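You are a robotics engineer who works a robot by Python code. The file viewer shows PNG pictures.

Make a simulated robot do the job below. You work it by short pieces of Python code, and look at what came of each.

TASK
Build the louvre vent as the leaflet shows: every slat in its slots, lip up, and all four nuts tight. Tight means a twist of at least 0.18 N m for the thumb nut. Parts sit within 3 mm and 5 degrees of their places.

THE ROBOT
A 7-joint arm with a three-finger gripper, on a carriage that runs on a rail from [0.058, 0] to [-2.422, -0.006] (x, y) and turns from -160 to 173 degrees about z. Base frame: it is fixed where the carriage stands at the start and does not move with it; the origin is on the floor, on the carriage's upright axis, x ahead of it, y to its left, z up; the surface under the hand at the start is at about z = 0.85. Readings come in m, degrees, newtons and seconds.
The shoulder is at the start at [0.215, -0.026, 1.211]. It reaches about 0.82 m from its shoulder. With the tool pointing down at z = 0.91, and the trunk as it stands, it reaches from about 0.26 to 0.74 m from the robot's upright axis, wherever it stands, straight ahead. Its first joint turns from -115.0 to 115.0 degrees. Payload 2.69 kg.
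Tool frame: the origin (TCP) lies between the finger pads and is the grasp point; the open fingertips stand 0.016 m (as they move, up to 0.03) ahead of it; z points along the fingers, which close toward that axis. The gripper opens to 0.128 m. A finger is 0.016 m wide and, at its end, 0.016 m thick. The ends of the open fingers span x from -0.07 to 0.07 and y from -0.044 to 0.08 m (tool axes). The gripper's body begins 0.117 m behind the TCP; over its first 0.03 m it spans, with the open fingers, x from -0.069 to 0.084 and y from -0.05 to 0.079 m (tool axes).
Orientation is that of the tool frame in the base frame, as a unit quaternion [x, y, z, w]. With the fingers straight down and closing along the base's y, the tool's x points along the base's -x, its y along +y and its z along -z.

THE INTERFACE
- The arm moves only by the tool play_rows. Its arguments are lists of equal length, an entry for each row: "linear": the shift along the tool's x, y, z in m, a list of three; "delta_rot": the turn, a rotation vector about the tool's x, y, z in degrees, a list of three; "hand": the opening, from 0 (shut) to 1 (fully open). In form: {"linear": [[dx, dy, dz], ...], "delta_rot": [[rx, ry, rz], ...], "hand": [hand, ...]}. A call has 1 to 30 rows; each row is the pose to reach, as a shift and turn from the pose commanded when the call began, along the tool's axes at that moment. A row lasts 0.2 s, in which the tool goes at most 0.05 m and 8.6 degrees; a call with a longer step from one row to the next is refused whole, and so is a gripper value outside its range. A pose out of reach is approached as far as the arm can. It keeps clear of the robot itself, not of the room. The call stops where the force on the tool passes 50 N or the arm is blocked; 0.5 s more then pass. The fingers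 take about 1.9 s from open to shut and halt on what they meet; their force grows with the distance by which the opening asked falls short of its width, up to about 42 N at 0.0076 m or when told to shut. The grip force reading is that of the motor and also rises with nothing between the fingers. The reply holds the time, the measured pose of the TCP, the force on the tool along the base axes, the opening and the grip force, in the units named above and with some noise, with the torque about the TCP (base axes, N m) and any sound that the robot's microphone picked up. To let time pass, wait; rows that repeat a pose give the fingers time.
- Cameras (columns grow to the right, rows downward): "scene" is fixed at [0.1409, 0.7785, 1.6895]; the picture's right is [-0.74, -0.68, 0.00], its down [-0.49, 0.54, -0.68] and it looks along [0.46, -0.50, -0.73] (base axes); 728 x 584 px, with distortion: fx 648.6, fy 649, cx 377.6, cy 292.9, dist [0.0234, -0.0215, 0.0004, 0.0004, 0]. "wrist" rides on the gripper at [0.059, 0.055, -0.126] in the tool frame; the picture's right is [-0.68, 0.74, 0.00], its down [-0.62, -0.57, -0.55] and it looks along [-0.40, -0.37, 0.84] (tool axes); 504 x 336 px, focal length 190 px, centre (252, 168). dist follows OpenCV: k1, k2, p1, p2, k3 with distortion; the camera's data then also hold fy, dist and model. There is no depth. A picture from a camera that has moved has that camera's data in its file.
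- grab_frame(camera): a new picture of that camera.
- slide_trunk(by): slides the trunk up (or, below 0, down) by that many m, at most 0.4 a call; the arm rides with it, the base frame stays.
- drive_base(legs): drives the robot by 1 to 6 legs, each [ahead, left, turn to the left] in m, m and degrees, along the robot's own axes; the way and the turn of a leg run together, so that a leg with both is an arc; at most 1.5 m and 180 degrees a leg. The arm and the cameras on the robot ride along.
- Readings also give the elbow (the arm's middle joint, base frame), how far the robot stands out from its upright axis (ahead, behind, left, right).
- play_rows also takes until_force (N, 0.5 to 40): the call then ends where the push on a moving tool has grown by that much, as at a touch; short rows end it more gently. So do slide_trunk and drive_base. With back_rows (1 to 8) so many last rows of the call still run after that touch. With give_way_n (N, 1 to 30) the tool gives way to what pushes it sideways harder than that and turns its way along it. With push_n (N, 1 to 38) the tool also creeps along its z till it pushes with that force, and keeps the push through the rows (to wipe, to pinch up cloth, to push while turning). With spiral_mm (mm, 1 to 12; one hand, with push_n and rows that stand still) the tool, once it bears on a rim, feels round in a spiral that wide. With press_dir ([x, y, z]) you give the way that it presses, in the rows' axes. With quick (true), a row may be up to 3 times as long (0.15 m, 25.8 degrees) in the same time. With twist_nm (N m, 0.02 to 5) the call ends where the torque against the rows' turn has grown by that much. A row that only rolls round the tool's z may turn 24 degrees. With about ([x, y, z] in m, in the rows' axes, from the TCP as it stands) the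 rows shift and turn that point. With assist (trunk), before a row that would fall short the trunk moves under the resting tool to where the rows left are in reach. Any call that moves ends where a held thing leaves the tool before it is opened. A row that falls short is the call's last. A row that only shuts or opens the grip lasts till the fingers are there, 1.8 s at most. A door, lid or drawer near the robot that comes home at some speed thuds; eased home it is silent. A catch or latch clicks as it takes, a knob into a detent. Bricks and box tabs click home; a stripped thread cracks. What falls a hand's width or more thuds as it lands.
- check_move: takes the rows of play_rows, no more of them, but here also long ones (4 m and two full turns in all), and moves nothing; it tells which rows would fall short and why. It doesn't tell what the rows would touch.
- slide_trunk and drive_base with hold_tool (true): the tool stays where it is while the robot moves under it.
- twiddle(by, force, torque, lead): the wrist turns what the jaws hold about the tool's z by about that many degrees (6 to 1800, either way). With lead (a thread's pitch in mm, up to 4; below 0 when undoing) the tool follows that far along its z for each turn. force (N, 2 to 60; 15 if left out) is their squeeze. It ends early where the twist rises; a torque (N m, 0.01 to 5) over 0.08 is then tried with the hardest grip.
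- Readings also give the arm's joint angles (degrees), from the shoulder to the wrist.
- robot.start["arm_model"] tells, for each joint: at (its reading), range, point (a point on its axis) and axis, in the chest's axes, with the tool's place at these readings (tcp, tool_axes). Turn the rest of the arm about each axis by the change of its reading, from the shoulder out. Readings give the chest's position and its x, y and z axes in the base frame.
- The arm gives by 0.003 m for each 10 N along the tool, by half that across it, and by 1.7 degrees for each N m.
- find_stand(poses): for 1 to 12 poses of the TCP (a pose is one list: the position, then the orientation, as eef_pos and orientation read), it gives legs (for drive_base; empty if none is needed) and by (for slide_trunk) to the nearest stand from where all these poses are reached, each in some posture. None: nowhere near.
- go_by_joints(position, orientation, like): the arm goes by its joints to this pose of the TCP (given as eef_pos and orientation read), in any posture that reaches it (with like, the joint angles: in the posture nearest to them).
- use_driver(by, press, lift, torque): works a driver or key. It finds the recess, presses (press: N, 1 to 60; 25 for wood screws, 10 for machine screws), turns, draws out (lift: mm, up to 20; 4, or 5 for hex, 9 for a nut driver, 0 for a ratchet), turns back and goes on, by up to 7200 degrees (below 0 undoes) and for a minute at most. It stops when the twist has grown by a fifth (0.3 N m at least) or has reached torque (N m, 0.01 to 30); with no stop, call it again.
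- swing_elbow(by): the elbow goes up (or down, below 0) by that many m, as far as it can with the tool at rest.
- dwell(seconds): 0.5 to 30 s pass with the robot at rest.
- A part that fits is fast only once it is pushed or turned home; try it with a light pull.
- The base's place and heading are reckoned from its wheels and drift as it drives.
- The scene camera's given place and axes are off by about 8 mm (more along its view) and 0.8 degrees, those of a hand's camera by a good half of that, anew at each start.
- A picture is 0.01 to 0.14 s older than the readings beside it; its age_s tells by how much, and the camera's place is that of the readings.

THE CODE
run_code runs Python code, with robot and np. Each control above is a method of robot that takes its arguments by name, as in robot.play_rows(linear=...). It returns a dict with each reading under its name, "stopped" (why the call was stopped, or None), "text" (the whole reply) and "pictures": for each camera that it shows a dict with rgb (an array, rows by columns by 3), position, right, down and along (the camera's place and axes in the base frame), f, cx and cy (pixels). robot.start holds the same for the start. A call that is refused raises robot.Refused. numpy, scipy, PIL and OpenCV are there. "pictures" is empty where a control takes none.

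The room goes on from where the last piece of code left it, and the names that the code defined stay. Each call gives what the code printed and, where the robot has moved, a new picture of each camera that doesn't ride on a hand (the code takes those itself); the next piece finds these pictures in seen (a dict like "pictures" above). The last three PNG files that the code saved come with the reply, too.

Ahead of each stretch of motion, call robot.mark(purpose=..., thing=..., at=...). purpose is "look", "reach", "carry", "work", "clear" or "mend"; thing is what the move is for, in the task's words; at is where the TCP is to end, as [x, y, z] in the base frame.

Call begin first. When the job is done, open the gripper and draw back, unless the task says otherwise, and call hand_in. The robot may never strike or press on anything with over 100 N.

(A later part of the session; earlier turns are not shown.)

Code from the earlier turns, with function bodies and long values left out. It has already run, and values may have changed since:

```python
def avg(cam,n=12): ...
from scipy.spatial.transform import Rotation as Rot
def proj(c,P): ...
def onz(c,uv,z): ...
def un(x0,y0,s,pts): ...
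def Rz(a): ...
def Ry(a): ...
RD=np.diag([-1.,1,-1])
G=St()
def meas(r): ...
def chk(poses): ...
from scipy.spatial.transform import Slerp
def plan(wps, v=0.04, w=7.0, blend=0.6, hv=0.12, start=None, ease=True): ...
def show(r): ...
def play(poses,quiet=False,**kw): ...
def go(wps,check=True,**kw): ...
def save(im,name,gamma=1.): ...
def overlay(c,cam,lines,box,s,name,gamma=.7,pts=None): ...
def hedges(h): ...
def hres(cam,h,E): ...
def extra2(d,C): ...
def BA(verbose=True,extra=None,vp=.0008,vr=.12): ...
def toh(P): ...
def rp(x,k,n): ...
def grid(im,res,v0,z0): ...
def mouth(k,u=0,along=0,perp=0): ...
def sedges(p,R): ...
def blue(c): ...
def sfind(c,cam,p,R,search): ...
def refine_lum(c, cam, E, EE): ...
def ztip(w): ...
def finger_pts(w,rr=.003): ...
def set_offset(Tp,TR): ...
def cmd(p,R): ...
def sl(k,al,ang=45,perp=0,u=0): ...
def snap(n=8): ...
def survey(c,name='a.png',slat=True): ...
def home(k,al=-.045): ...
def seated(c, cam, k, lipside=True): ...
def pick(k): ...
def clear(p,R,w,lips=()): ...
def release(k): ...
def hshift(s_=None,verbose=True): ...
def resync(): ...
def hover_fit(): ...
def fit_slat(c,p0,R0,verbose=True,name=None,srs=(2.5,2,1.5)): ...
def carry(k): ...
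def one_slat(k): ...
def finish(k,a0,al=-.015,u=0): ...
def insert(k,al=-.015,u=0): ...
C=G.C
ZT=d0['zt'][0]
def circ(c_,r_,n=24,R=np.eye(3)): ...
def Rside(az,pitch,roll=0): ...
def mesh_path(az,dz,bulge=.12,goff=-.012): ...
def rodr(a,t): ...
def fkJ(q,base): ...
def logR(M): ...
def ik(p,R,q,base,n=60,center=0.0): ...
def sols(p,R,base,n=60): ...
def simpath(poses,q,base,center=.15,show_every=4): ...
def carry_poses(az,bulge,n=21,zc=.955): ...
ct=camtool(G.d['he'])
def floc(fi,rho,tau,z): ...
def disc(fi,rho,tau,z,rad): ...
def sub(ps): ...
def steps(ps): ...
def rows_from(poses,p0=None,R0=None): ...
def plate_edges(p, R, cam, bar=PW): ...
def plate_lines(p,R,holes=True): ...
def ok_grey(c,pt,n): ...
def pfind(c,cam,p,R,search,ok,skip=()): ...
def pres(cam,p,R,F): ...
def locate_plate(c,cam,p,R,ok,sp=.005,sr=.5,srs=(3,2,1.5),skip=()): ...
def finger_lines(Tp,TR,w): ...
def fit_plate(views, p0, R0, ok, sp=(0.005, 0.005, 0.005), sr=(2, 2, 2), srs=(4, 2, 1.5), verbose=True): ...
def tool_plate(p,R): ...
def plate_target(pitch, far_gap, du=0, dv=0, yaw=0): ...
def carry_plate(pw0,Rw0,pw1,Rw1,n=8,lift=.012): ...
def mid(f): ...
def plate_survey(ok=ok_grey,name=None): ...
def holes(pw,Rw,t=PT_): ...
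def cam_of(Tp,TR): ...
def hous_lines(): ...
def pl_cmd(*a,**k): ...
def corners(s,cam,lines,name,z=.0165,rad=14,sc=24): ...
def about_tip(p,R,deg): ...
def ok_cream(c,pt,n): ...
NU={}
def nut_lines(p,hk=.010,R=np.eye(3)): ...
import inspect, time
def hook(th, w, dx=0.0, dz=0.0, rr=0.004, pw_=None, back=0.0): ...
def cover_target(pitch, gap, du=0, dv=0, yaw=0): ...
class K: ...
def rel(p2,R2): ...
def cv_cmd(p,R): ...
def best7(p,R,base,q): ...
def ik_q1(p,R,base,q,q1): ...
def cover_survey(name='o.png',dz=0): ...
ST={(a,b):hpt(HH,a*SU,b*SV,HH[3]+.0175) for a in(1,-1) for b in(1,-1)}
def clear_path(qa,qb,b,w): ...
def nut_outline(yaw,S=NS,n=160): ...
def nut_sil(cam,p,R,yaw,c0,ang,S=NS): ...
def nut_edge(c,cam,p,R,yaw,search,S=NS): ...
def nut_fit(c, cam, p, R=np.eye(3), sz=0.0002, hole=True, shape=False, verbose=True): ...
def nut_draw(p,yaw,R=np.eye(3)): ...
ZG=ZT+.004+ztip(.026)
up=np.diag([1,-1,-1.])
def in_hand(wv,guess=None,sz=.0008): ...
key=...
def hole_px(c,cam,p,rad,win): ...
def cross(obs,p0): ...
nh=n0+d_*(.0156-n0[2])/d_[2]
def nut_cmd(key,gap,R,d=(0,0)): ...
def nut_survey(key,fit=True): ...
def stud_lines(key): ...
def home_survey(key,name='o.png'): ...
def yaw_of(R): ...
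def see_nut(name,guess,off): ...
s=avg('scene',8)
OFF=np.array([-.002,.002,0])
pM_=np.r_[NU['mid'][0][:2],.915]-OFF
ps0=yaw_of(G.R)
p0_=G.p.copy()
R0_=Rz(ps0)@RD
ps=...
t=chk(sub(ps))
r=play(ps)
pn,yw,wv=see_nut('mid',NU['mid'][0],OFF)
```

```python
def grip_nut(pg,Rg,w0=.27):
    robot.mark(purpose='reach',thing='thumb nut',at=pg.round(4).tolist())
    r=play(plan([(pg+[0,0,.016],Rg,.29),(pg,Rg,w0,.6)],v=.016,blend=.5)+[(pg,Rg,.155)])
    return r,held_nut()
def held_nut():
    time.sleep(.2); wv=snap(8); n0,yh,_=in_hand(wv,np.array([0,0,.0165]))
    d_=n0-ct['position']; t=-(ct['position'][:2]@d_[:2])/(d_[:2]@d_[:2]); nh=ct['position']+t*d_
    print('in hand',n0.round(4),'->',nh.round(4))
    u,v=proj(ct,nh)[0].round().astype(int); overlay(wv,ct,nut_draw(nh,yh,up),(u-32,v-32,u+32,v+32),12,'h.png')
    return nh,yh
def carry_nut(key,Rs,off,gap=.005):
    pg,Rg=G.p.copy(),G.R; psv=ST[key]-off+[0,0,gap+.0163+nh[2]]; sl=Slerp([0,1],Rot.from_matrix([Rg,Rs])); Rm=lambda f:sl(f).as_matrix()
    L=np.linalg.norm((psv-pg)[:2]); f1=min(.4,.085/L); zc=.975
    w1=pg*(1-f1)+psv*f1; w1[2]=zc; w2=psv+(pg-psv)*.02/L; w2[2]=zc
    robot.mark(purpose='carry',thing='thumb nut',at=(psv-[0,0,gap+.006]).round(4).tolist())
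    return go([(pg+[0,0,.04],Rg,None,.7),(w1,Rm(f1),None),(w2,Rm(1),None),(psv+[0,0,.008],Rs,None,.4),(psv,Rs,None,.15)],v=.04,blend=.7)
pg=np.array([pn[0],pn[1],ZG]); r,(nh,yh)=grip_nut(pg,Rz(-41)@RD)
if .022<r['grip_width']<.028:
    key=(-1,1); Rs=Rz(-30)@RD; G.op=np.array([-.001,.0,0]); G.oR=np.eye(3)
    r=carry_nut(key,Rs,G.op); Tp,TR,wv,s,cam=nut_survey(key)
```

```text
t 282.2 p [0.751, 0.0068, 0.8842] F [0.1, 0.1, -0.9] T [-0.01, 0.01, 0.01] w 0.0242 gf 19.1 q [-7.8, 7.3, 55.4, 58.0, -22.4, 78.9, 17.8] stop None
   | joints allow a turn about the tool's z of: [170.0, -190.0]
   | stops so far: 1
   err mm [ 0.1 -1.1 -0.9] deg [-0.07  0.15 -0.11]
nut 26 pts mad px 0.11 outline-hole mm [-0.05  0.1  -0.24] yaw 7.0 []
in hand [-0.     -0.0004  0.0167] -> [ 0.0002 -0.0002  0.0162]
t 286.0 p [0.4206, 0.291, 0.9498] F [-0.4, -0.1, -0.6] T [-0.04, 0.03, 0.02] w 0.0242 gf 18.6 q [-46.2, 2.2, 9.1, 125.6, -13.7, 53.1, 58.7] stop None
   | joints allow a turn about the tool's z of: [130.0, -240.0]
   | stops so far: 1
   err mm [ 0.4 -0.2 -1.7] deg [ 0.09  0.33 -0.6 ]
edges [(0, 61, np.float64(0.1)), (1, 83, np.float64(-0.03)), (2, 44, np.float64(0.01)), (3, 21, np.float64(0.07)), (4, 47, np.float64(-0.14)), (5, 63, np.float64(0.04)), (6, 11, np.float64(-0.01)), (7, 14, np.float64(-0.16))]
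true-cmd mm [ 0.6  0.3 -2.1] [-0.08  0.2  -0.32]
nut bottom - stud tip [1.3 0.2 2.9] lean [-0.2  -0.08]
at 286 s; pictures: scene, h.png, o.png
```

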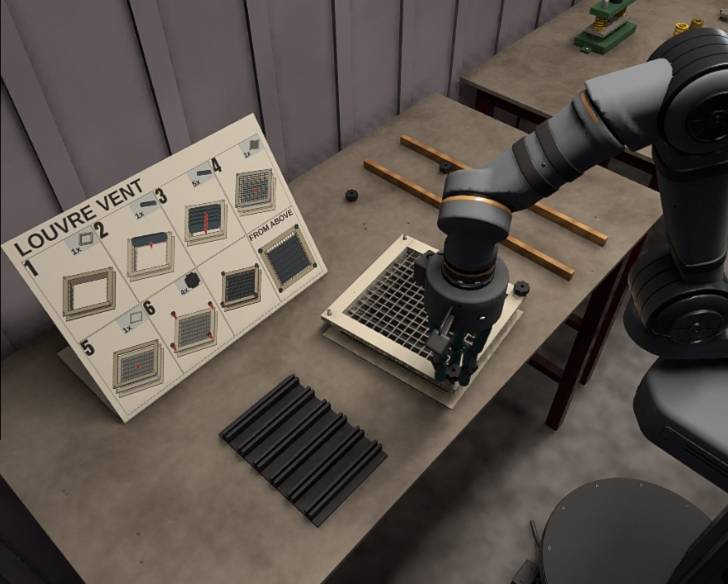

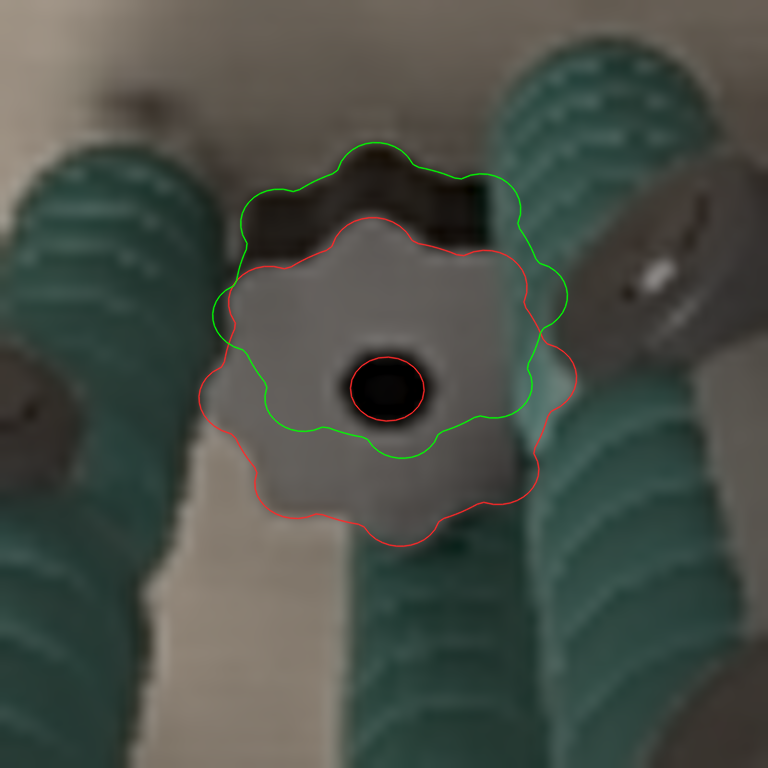

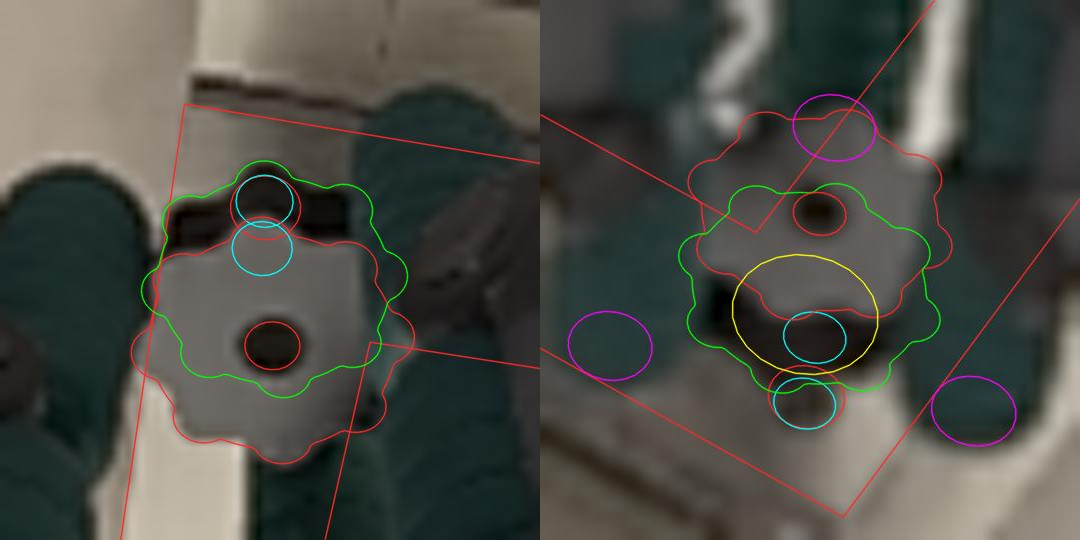

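```python
def seat_nut(key):
    Rk=G.oR@G.R; Rk=Rz(yaw_of(Rk))@RD
    p1,R1=nut_cmd(key,.0008,Rk); print('step',((p1-G.p)*1000).round(1))
    r=go([(p1,R1,None)],v=.003,blend=.4,until_force=3,quiet=True)
    if r['stopped']: show(r); return nut_survey(key)
    Tp,TR,wv,s,cam=nut_survey(key)
    p1,R1=nut_cmd(key,0.,Rk); print('step',((p1-G.p)*1000).round(1))
    big=np.linalg.norm((p1-G.p)[:2])>.0007
    ps=[(p1,R1,G.hand)]*(1+big)+[(p1-[0,0,d],R1,G.hand) for d in(.001,.0025,.004,.005,.006,.007,.008)]
    r=play(ps,until_force=3.)
    return nut_survey(key)
Tp,TR,wv,s,cam=seat_nut(key)
```

```text
step [-1.4 -0.3 -2.1]
edges [(0, 59, np.float64(0.08)), (1, 81, np.float64(-0.03)), (2, 45, np.float64(0.01)), (3, 23, np.float64(0.14)), (4, 46, np.float64(-0.15)), (5, 62, np.float64(0.05)), (6, 11, np.float64(0.05)), (7, 16, np.float64(-0.11))]
true-cmd mm [ 1.1  0.4 -1.7] [0.19 0.03 0.08]
nut bottom - stud tip [0.6 0.3 1.2] lean [0.16 0.27]
step [-0.5 -0.1 -1.2]
t 288.3 p [0.4182, 0.2906, 0.9445] F [0.5, -0.9, 0.3] T [-0.02, -0.03, -0.02] w 0.0242 gf 19.1 q [-46.6, 2.3, 9.1, 126.7, -13.7, 51.6, 59.7] stop stopped in row 4: the force on the tool changed by as much as was asked; the commanded pose now lies on the row's line, as far along as the tool got
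   | joints allow a turn about the tool's z of: [130.0, -250.0]
   | stops so far: 1
   | stopped in row 4: the force on the tool changed by as much as was asked; the commanded pose now lies on the row's line, as far along as the tool got
   err mm [-0.1 -0.2  4.2] deg [ 0.08  0.06 -0.09]
edges [(0, 62, np.float64(0.09)), (1, 84, np.float64(-0.02)), (2, 46, np.float64(-0.01)), (3, 21, np.float64(0.07)), (4, 49, np.float64(-0.14)), (5, 66, np.float64(0.02)), (6, 8, np.float64(0.04)), (7, 16, np.float64(-0.12))]
true-cmd mm [ 0.7 -0.1  0.8] [-0.11 -0.07  0.05]
nut bottom - stud tip [-0.5 -0.9 -1.2] lean [ 0.04 -0.22]
at 288 s; pictures: scene, o.png
```

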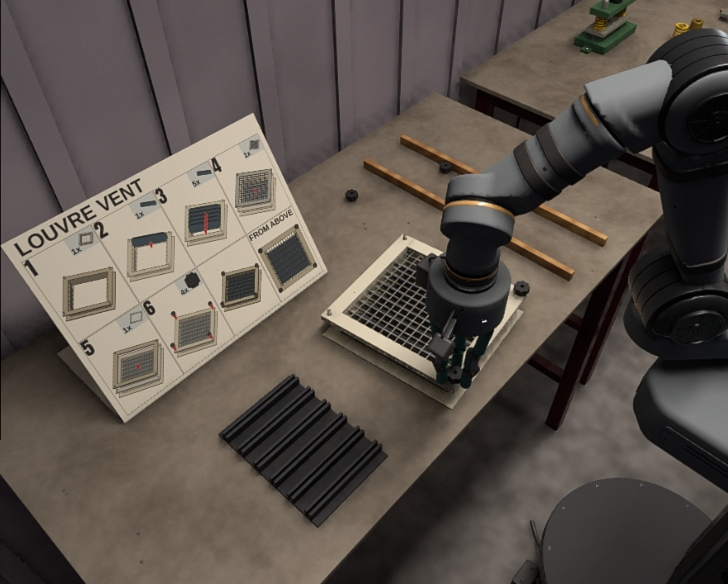

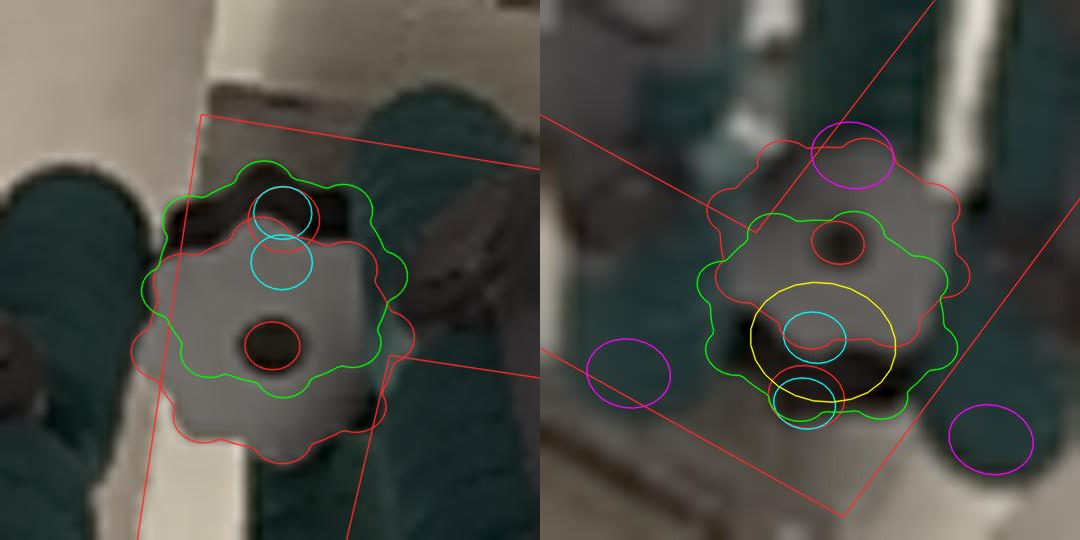

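```python
p1=G.p+[.0005,.0009,0]; R1=G.R
ps=[(p1+[0,0,.0003],R1,G.hand),(p1,R1,G.hand)]+[(p1-[0,0,d],R1,G.hand) for d in(.001,.002,.003,.004,.005,.006,.007)]
r=play(ps,until_force=4.)
Tp,TR,wv,s,cam=nut_survey(key)
```

```text
t 290.7 p [0.4204, 0.2908, 0.9404] F [2.6, -2.3, -0.8] T [-0.03, -0.01, -0.04] w 0.0242 gf 18.8 q [-46.9, 2.4, 10.0, 127.1, -13.8, 50.1, 60.6] stop stopped in row 9: the force on the tool changed by as much as was asked; the commanded pose now lies on the row's line, as far along as the tool got
   | joints allow a turn about the tool's z of: [120.0, -250.0]
   | stops so far: 1
   | stopped in row 9: the force on the tool changed by as much as was asked; the commanded pose now lies on the row's line, as far along as the tool got
   err mm [ 1.7 -0.7  2.9] deg [-0.28 -0.16  0.22]
edges [(0, 62, np.float64(0.08)), (1, 82, np.float64(0.0)), (2, 47, np.float64(-0.0)), (3, 22, np.float64(0.11)), (4, 49, np.float64(-0.16)), (5, 68, np.float64(0.02)), (6, 10, np.float64(0.03)), (7, 17, np.float64(-0.12))]
true-cmd mm [-0.6  0.2 -0.5] [-0.08 -0.06 -0.07]
nut bottom - stud tip [ 0.6 -0.5 -6.7] lean [ 0.19 -0.47]
at 291 s; pictures: scene, o.png
```

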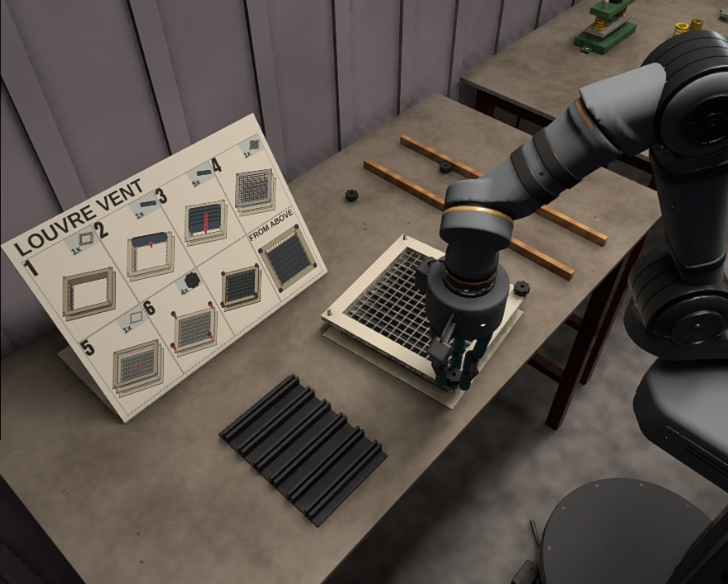

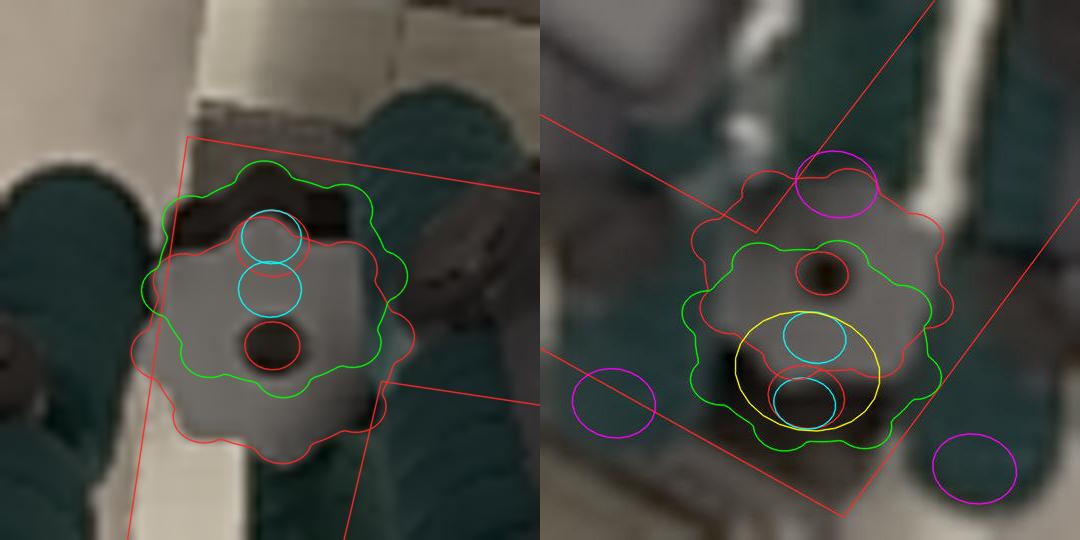

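```python
def run_down(key):
    robot.mark(purpose='work',thing='thumb nut',at=(G.p-[0,0,.0043]).round(4).tolist()); tot=0
    for i in range(3):
        r=robot.twiddle(by=1800,force=15,torque=.27,lead=1.0); G.last=r
        G.p,G.R=meas(r); G.hand=r['grip_width']/.128; tot+=r['fingers rolled']
        print([l for l in r['text'].split('\n') if l.split(':')[0] in('time_s','eef_pos','mean force','joint angles','fingers rolled','strokes','stopped','grip_width') or 'sound' in l or 'heard' in l or ':' not in l],tot)
        if r['stopped'] or tot>1900: break
    return home_survey(key)
r=play([(G.p+[.0005,-.0005,0],G.R,G.hand)])
Tp,TR,wv,s,cam=run_down(key)
```

```text
t 291.0 p [0.4204, 0.2908, 0.9404] F [1.7, 0.1, 0.7] T [0.03, -0.02, 0.05] w 0.0242 gf 19.6 q [-46.9, 2.4, 10.0, 127.1, -13.7, 50.1, 60.5] stop None
   | joints allow a turn about the tool's z of: [120.0, -250.0]
   | stops so far: 1
   err mm [-0.5  0.5  0. ] deg [ 0.11 -0.03  0.  ]
['time_s: 359.3', 'eef_pos: [0.4188, 0.2905, 0.936]', 'mean force: [0.02, -0.27, -0.22]', 'grip_width: 0.0371', 'joint angles: [-58.1, 20.5, 11.0, 126.9, -12.6, 48.6, 154.0]', 'fingers rolled: 1180.0', 'strokes: 8'] 1180.0
['time_s: 390.9', 'eef_pos: [0.42, 0.2915, 0.936]', 'mean force: [-0.12, -0.28, -0.2]', 'grip_width: 0.0371', 'joint angles: [-38.7, -9.6, 10.8, 127.5, -12.2, 48.5, 44.3]', 'fingers rolled: 259.0', 'strokes: 4', 'stopped: the twist at the wrist rose to the torque asked for'] 1439.0
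edges [(0, 21, np.float64(0.08)), (1, 56, np.float64(-0.04)), (2, 20, np.float64(0.13)), (3, 40, np.float64(0.1)), (4, 21, np.float64(-0.16)), (5, 23, np.float64(0.09)), (6, 45, np.float64(-0.02)), (7, 36, np.float64(-0.12))]
true-cmd mm [-0.1 -0.7 -0.9] [ 0.11 -0.19 -0.04]
nut 50 pts mad px 0.22 outline-hole mm [ 0.06  0.16 -0.61] yaw 19.0 []
tool - stud xy [ 0.7 -0.4] tips above cover 2.1 nut above home (wrist ray) [-0.  -0.   1.5] yaw 19.0
at 391 s; pictures: scene, o.png
```

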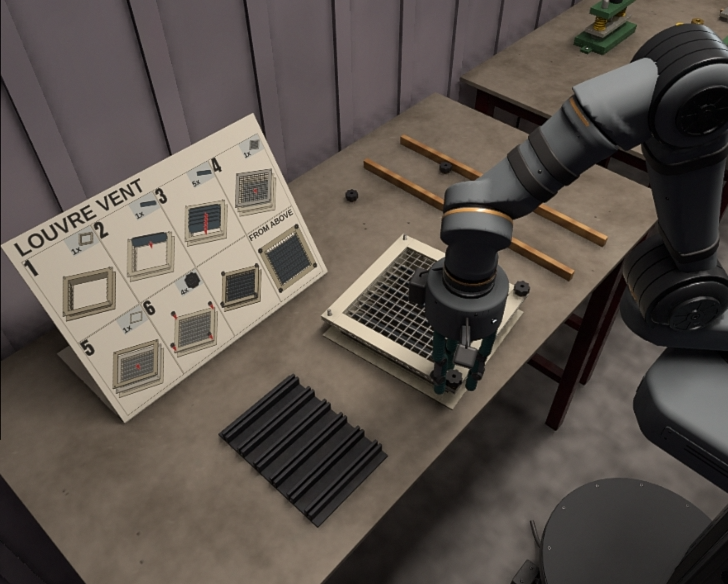

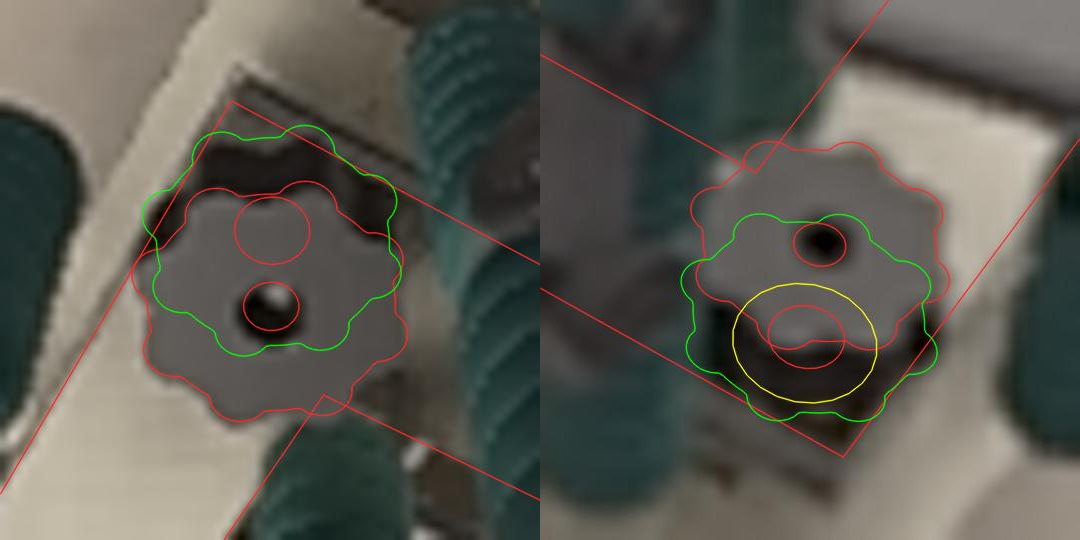

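```python
robot.mark(purpose='clear',thing='thumb nut',at=(G.p+[0,0,.08]).round(4).tolist())
r=robot.slide_trunk(by=.08); G.last=r; show(r); print(r['chest position']); G.p,G.R=meas(r)
def pinch_pose(mid,R,w,low=.0015):
    # the pair's midpoint over 'mid' (x,y) at the knob's half height, the lowest fingertip 'low' above the table
    r_=w/2+.008; fp=finger_pts(w,.004)@R.T; z=ZT+low-fp[:,2].min()
    a=R@np.array([0,-r_/2,0]); t=(ZT+.0103-z-a[2])/R[2,2]; a=a+t*R[:,2]
    return np.array([mid[0]-a[0],mid[1]-a[1],z])
Rb=Ry(-7)@RD; pb=pinch_pose([.7787,-.1615],Rb,.040); phb=pb-Rb[:,2]*.03; print(pb,phb)
p0_=G.p.copy()
ps=plan([(p0_*.1+phb*.9+[0,0,.02],Ry(-6)@RD,.3125),(phb,Rb,.3125,.5)],v=.04,blend=.7)
t=chk(sub(ps+[(pb,Rb,.3125)])); print(len(ps),t)
for p,R,h in ps: print(p.round(3),end='')
```

```text
t 392.4 p [0.4198, 0.2915, 1.0139] F [-0.2, 0.3, 0.5] T [-0.03, 0.01, 0.01] w 0.0371 gf 0.0 q [-38.5, -10.0, 10.9, 127.5, -12.3, 48.5, 44.5] stop None
   | stops so far: 1
[0.0523, 0.0008, 1.1701]
[ 0.7757 -0.1475  0.8864] [ 0.772  -0.1475  0.9162]
18 every row is in reach
[0.43  0.278 1.012][0.451 0.253 1.007][0.474 0.223 1.002][0.498 0.194 0.997][0.522 0.165 0.992][0.546 0.134 0.987][0.57  0.104 0.982][0.593 0.075 0.977][0.618 0.044 0.971][0.642 0.015 0.966][ 0.665 -0.015  0.961][ 0.689 -0.044  0.956][ 0.713 -0.074  0.951][ 0.733 -0.099  0.945][ 0.747 -0.117  0.937][ 0.759 -0.131  0.928][ 0.767 -0.142  0.92 ][ 0.772 -0.148  0.916]
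at 392 s; pictures: scene
```

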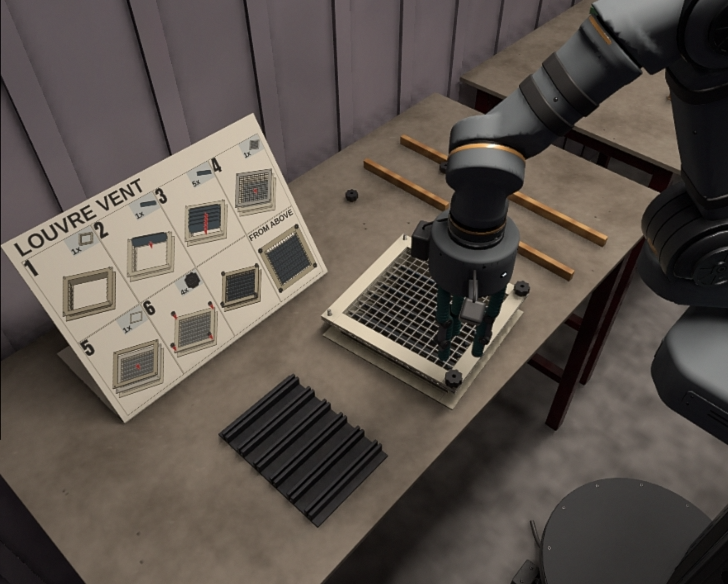

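```python
robot.mark(purpose='reach',thing='thumb nut',at=pb.round(4).tolist())
r=play(ps); print(r['chest position']); pn,yw,wv=see_nut('bat',NU['bat'][0],np.zeros(3)); save(wv['f32'],'w.png',.8)
```

```text
t 396.4 p [0.7722, -0.1486, 0.9159] F [-0.6, -0.3, -0.4] T [0.0, -0.03, -0.02] w 0.0394 gf 0.1 q [11.9, -0.1, 60.8, 58.9, -14.8, 63.0, -31.4] stop None
   | joints allow a turn about the tool's z of: [220.0, -140.0]
   | stops so far: 1
   err mm [ 0.2 -1.1 -0.3] deg [ 0.35  0.35 -0.09]
[0.0525, 0.0007, 1.1701]
nut 36 pts mad px 0.21 outline-hole mm [ 0.24 -0.06 -0.07] yaw 37.0 []
bat [ 0.7818 -0.1581  0.8678] offset mm [-3.1  0.1  0.1]
at 396 s; pictures: scene, o.png, w.png
```

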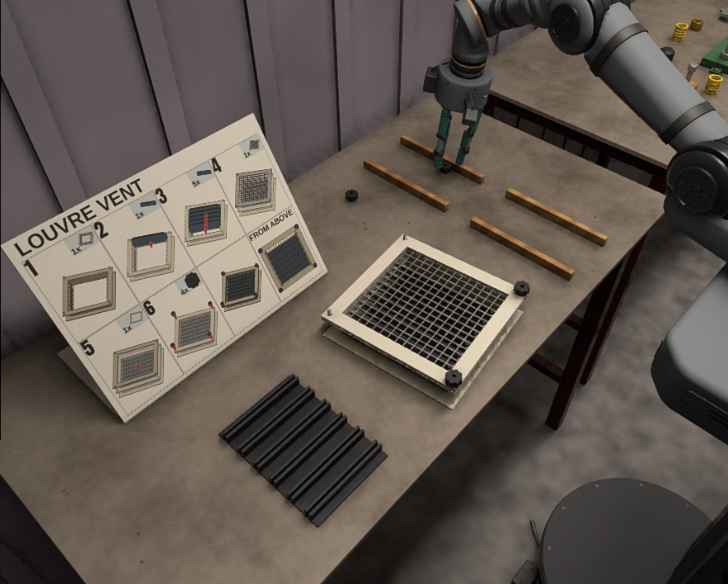

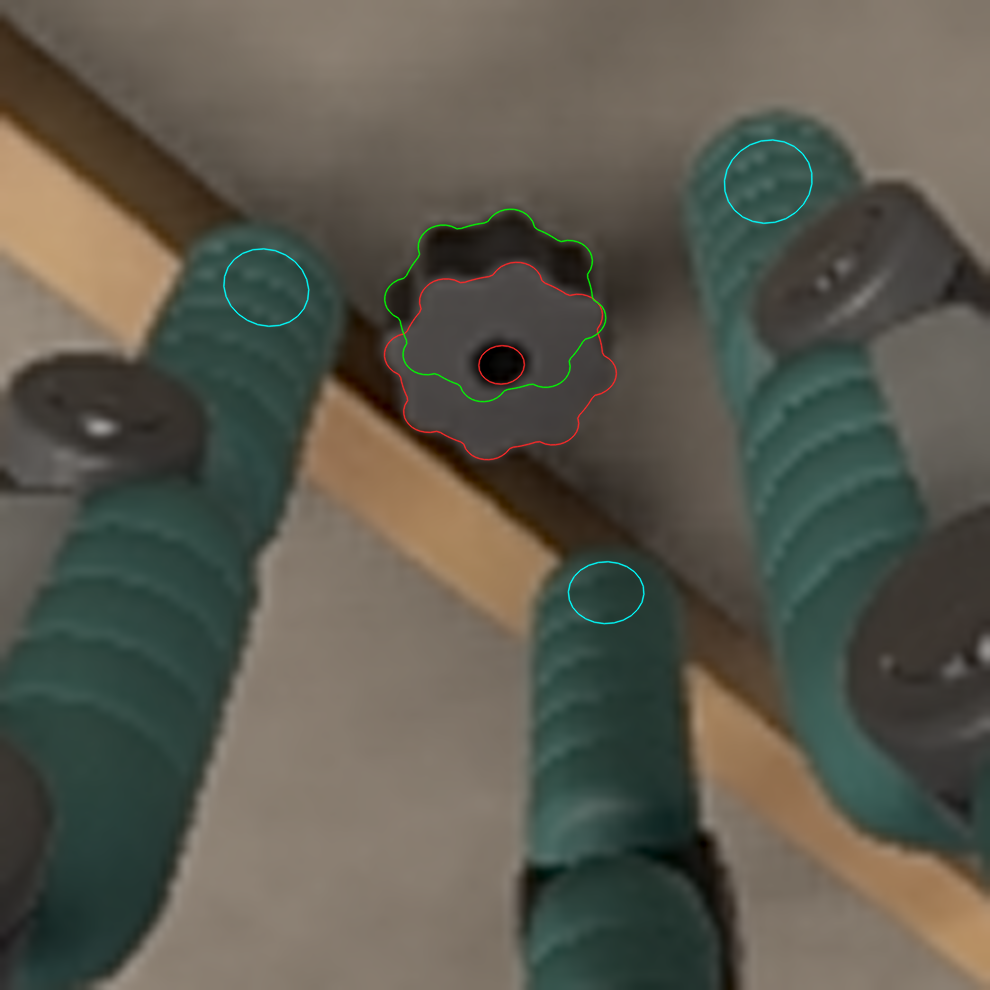

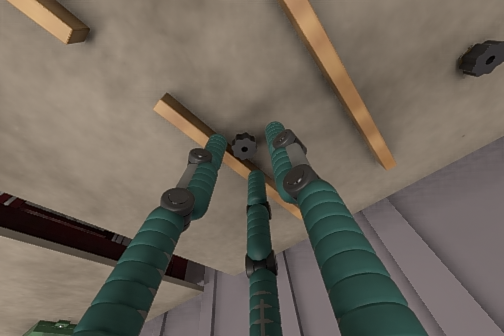

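```python
cam=cam_of(G.p,G.R); u,v=proj(cam,pn)[0].round().astype(int)
for pts,z in(([(0,105),(180,260),(335,380),(560,555),(700,665)],ZT+.02),([(0,18),(235,222),(345,300),(640,555)],ZT),([(0,218),(145,340),(305,470),(525,638)],ZT+.02)):
    print([np.array(onz(cam,uv,z)).ravel()[:2].round(4).tolist() for uv in un(u-55,v-40,9,pts)])
```

```text
[[0.7254, -0.1696], [0.7478, -0.1706], [0.7686, -0.1703], [0.8037, -0.17], [0.8293, -0.1698]]
[[0.7227, -0.1716], [0.7548, -0.1725], [0.7703, -0.1713], [0.8244, -0.1725]]
[[0.7325, -0.1792], [0.7512, -0.1804], [0.7742, -0.1814], [0.8101, -0.1817]]
at 396 s; pictures: none, as the robot has not moved
```

```python
pb=pinch_pose([pn[0],-.1607],Rb,.0394,low=.002); print(pb)
ps=plan([(pb-Rb[:,2]*.019,Rb,None),(pb,Rb,None,.7)],v=.008,blend=.45)
r=play(ps,until_force=5.)
if not r['stopped']:
    r=play([(pb,Rb,.22)]); time.sleep(.2); wv=snap(8); cam=cam_of(G.p,G.R)
    n1,y1,_=nut_fit(wv,cam,pn); print(n1-pn,np.degrees(y1))
    u,v=proj(cam,n1)[0].round().astype(int); overlay(wv,cam,nut_draw(n1,y1),(u-45,v-45,u+45,v+45),10,'o.png')
```

```text
[ 0.7787 -0.1469  0.8869]
t 398.1 p [0.7795, -0.1472, 0.8877] F [0.2, 1.0, -0.2] T [-0.01, 0.01, 0.0] w 0.0394 gf 0.0 q [11.6, -0.1, 65.6, 55.6, -14.2, 61.0, -30.5] stop None
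   | joints allow a turn about the tool's z of: [220.0, -140.0]
   | stops so far: 1
   err mm [ 0.8 -0.3  0.8] deg [0.22 0.12 0.13]
t 398.6 p [0.7799, -0.1467, 0.8878] F [0.1, -0.2, -0.3] T [0.03, 0.01, 0.01] w 0.0307 gf 13.2 q [11.6, -0.1, 65.7, 55.4, -14.3, 61.2, -30.5] stop None
   | mean force: [-0.3, -0.42, 0.5]
   | joints allow a turn about the tool's z of: [220.0, -140.0]
   | stops so far: 1
   err mm [1.2 0.2 0.9] deg [0.22 0.12 0.13]
nut 19 pts mad px 0.16 outline-hole mm [ 0.03 -0.36 -0.07] yaw 32.0 []
[-0.0004 -0.0003 -0.0001] 32.4982453964673
at 399 s; pictures: scene, o.png
```

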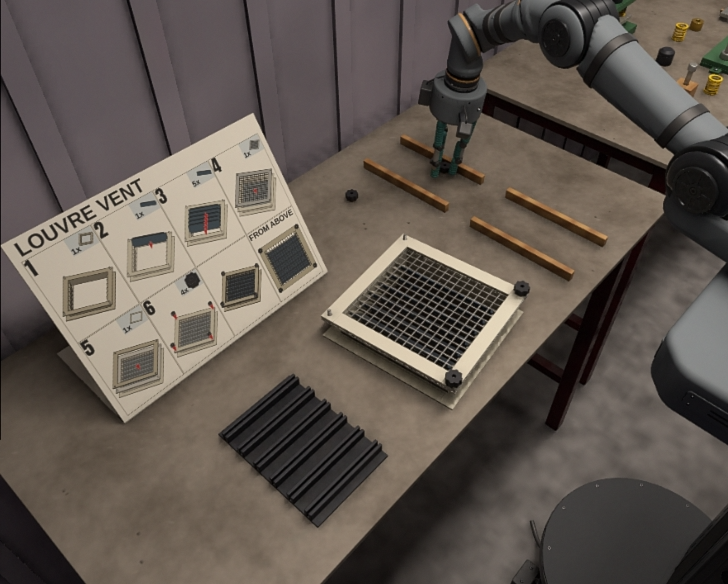

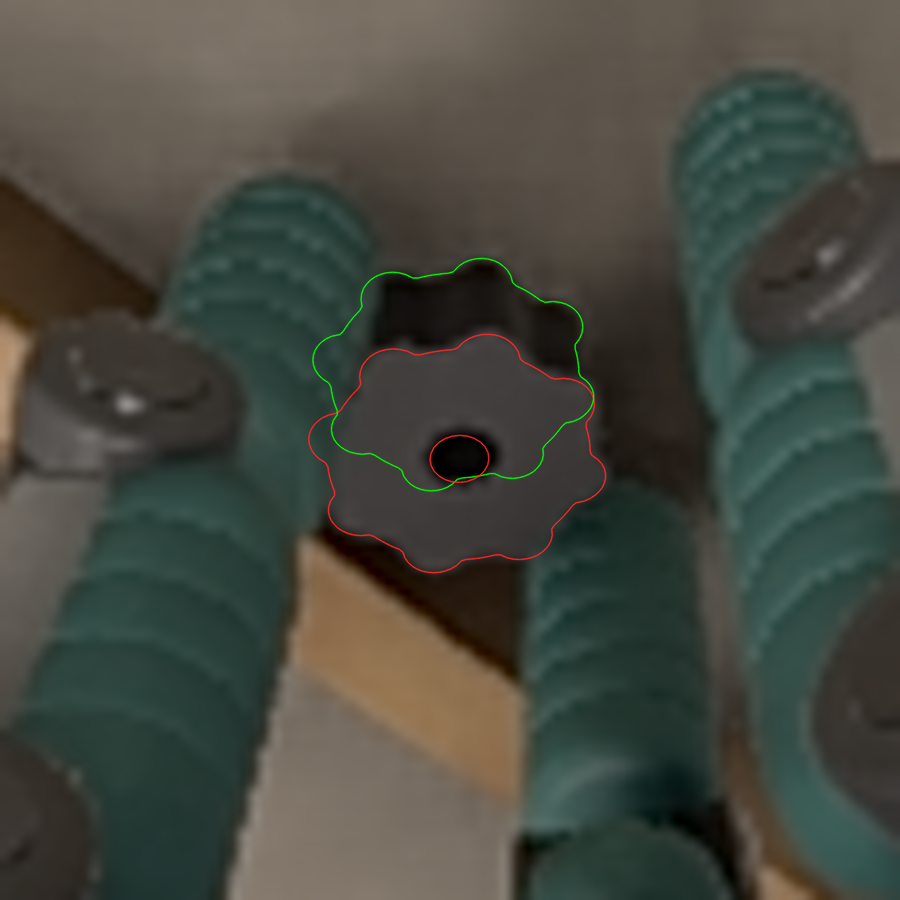

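```python
dlt=np.array([-.036,.026,0]); nn=n1+dlt
robot.mark(purpose='carry',thing='thumb nut',at=(pb+dlt).round(4).tolist())
r=play(plan([(pb+[-.006,.010,.0006],Rb,None),(pb+dlt+[0,0,.0003],Rb,None)],v=.012,blend=.6))
pg=np.array([nn[0],nn[1],ZG]); Rg=RD
robot.mark(purpose='reach',thing='thumb nut',at=pg.round(4).tolist())
ps=[(G.p.copy(),Rb,.3125)]+plan([(pg,Rg,.3125)],v=.006,w=2.5,blend=.45,start=(G.p,G.R,.3125))
# least gap between fingers and nut on the way
for p,R,h in ps:
    fp=finger_pts(h*.128,.004)@R.T+p; m=fp[:,2]<ZT+.0163; print((np.linalg.norm(fp[m,:2]-nn[:2],axis=1).min()-.013).round(4),(fp[:,2].min()-ZT).round(4),end=' | ')
r=play(ps); pn,yw,wv=see_nut('bat',nn,np.zeros(3))
```

```text
t 400.3 p [0.7439, -0.121, 0.8884] F [-0.8, 1.2, -0.5] T [-0.02, 0.0, 0.01] w 0.0307 gf 12.6 q [9.8, 0.0, 56.2, 77.2, -9.7, 46.3, -25.0] stop None
   | joints allow a turn about the tool's z of: [210.0, -150.0]
   | stops so far: 1
   err mm [ 1.2 -0.1  1.2] deg [0.11 0.   0.12]
0.0028 0.0023 | 0.0032 0.0024 | 0.0044 0.0028 | 0.0059 0.0032 | 0.007 0.0034 | t 401.9 p [0.7447, -0.1319, 0.887] F [0.0, 0.9, 0.1] T [-0.02, -0.01, 0.02] w 0.0396 gf 0.0 q [10.6, -0.5, 64.2, 58.3, -18.3, 67.4, -30.0] stop None
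   | joints allow a turn about the tool's z of: [220.0, -140.0]
   | stops so far: 1
   err mm [-0.7  0.5  1.9] deg [ 0.11 -0.11 -0.11]
nut 51 pts mad px 0.14 outline-hole mm [ 0.72 -0.5  -1.49] yaw 29.0 []
bat [ 0.7463 -0.1324  0.8662] offset mm [-0.9 -0.   1.5]
at 402 s; pictures: scene, o.png
```

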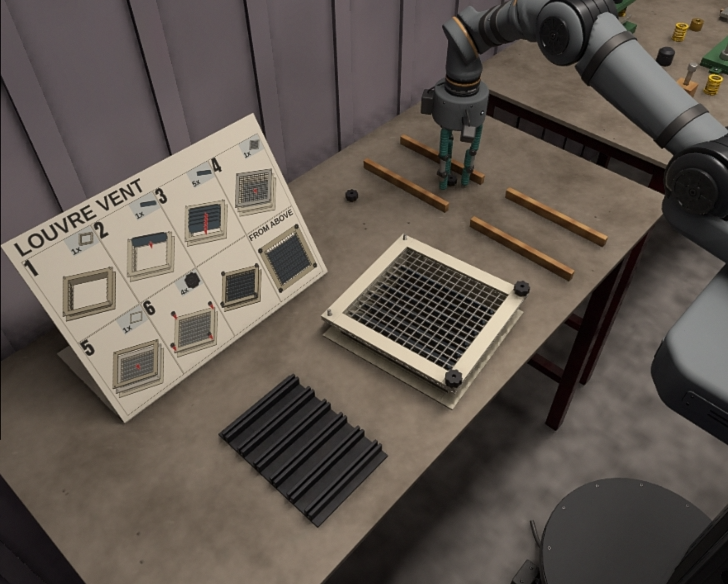

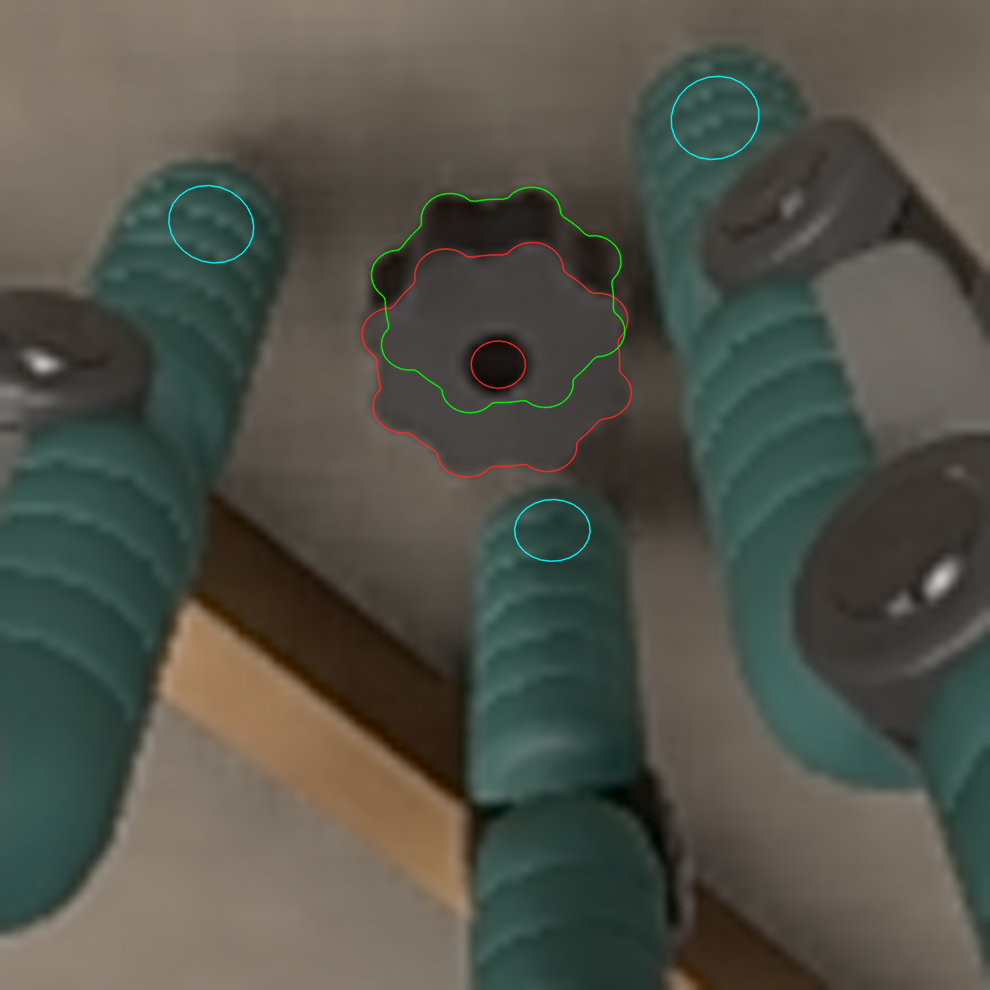

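```python
pg=G.p+[.0005,0,-.0015]
r=play([(pg,G.R,.28),(pg,G.R,.155)]); nh,yh=held_nut()
if .022<r['grip_width']<.028:
    key=(1,-1); Rs=Rz(-22)@RD; G.op=np.array([-.0015,.0003,0]); G.oR=np.eye(3)
    r=carry_nut(key,Rs,G.op); Tp,TR,wv,s,cam=nut_survey(key)
```

```text
t 402.8 p [0.746, -0.1328, 0.8863] F [1.0, 0.5, -0.5] T [0.03, -0.01, 0.0] w 0.0242 gf 19.9 q [10.6, -0.5, 64.8, 57.5, -18.4, 67.6, -30.1] stop None
   | joints allow a turn about the tool's z of: [220.0, -140.0]
   | stops so far: 1
   err mm [ 0.1 -0.4  2.7] deg [ 0.11 -0.11 -0.11]
nut 28 pts mad px 0.16 outline-hole mm [-0.59  0.59 -1.43] yaw 28.0 []
in hand [-0.0005 -0.0002  0.0179] -> [-0.0001  0.0001  0.0171]
t 405.6 p [0.672, 0.1019, 0.9542] F [0.3, 0.0, 0.3] T [0.01, -0.03, -0.02] w 0.0242 gf 20.0 q [-8.8, -4.1, 41.2, 90.5, -14.5, 56.3, 18.0] stop None
   | joints allow a turn about the tool's z of: [160.0, -190.0]
   | stops so far: 1
   err mm [-0.8 -0.8  1.8] deg [0.36 0.05 0.21]
edges [(0, 52, np.float64(-0.03)), (3, 96, np.float64(-0.01)), (4, 45, np.float64(0.01)), (7, 103, np.float64(-0.01))]
true-cmd mm [-2.1  0.2  3. ] [-0.02 -0.12  0.19]
nut bottom - stud tip [-0.4  0.   8. ] lean [ 0.12 -0.02]
at 406 s; pictures: scene, h.png, o.png
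```

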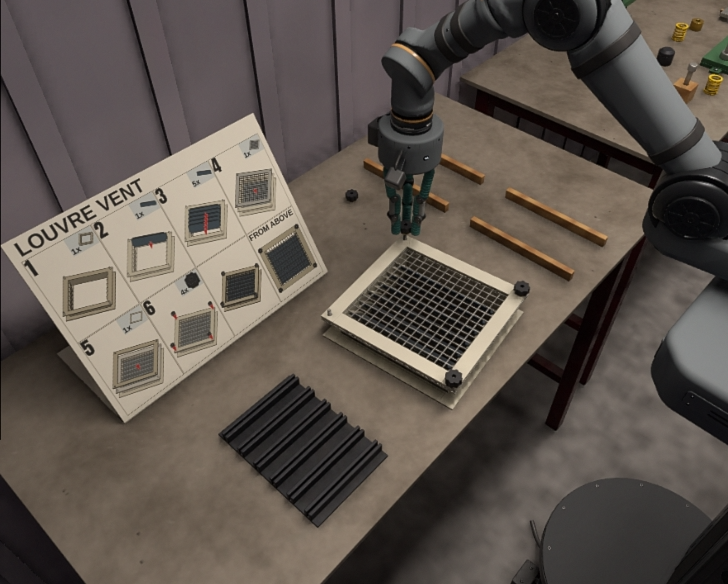

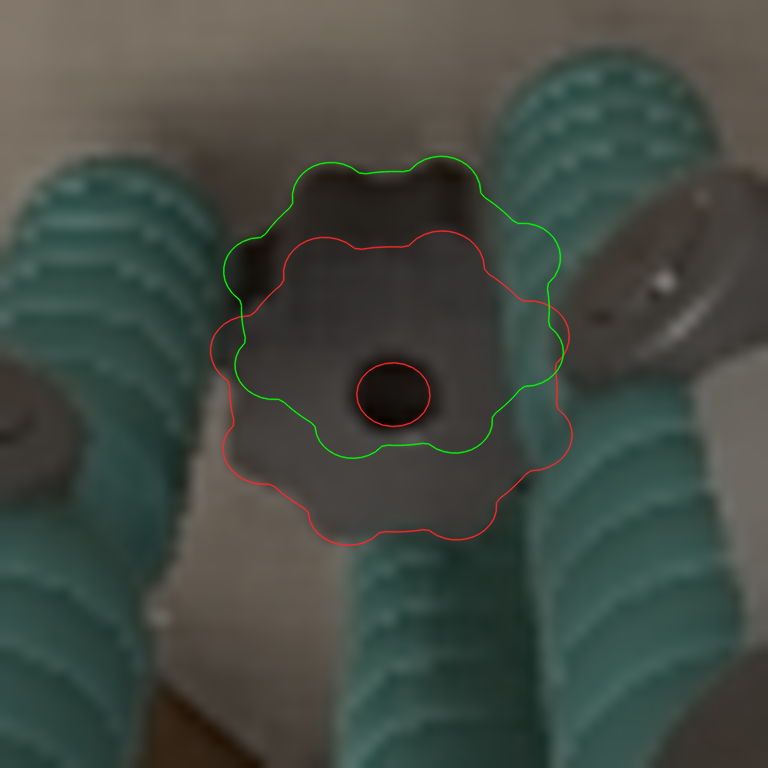

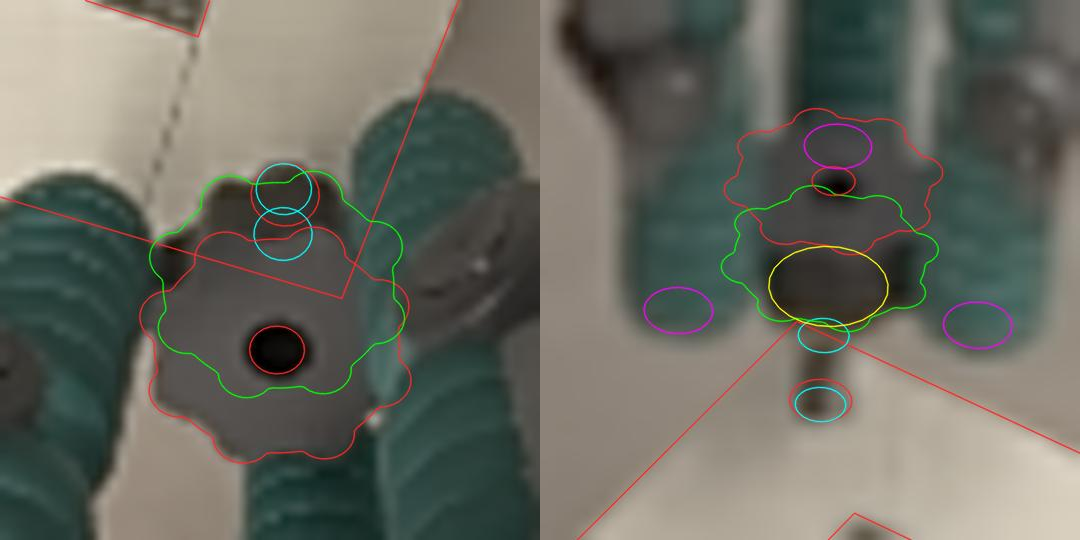

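```python
def seat_nut(key):
    Rk=Rz(yaw_of(G.oR@G.R))@RD
    p1,R1=nut_cmd(key,.0008,Rk); print('step',((p1-G.p)*1000).round(1))
    r=go([(p1,G.R,None)],v=.003,blend=.4,until_force=3,quiet=True)
    if r['stopped']: show(r); return nut_survey(key)
    Tp,TR,wv,s,cam=nut_survey(key)
    p1,R1=nut_cmd(key,0.,Rk); d=p1-G.p; print('step',(d*1000).round(1))
    if np.linalg.norm(d[:2])<.0005: p1[:2]=G.p[:2]
    ps=[(p1-[0,0,z],G.R,G.hand) for z in(0,.001,.002,.003,.004,.005,.006,.007,.008)]
    r=play(ps,until_force=4.)
    return nut_survey(key)
Tp,TR,wv,s,cam=seat_nut(key)
```

```text
step [ 0.5 -0.  -7.2]
edges [(0, 50, np.float64(-0.02)), (3, 94, np.float64(0.02)), (4, 48, np.float64(0.0)), (7, 99, np.float64(-0.01))]
true-cmd mm [-2.3 -0.2  1.9] [ 0.1  -0.29  0.17]
nut bottom - stud tip [-0.  -0.3 -0.2] lean [0.29 0.1 ]
step [0.2 0.4 0.3]
t 408.9 p [0.6725, 0.1017, 0.9418] F [-1.5, 2.6, 0.0] T [0.02, -0.03, -0.02] w 0.0242 gf 19.1 q [-9.0, -4.0, 42.8, 90.8, -14.0, 54.2, 18.8] stop stopped in row 7: the force on the tool changed by as much as was asked; the commanded pose now lies on the row's line, as far along as the tool got
   | joints allow a turn about the tool's z of: [160.0, -190.0]
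   | stops so far: 1
   | stopped in row 7: the force on the tool changed by as much as was asked; the commanded pose now lies on the row's line, as far along as the tool got
   err mm [-0.8 -1.   4.3] deg [ 0.25  0.07 -0.15]
edges [(0, 52, np.float64(0.03)), (3, 93, np.float64(-0.02)), (4, 46, np.float64(0.0)), (7, 101, np.float64(0.02))]
true-cmd mm [-1.5  1.4  0.9] [-0.03 -0.27  0.25]
nut bottom - stud tip [-0.1  0.3 -4.7] lean [0.2  0.22]
at 409 s; pictures: scene, o.png
```

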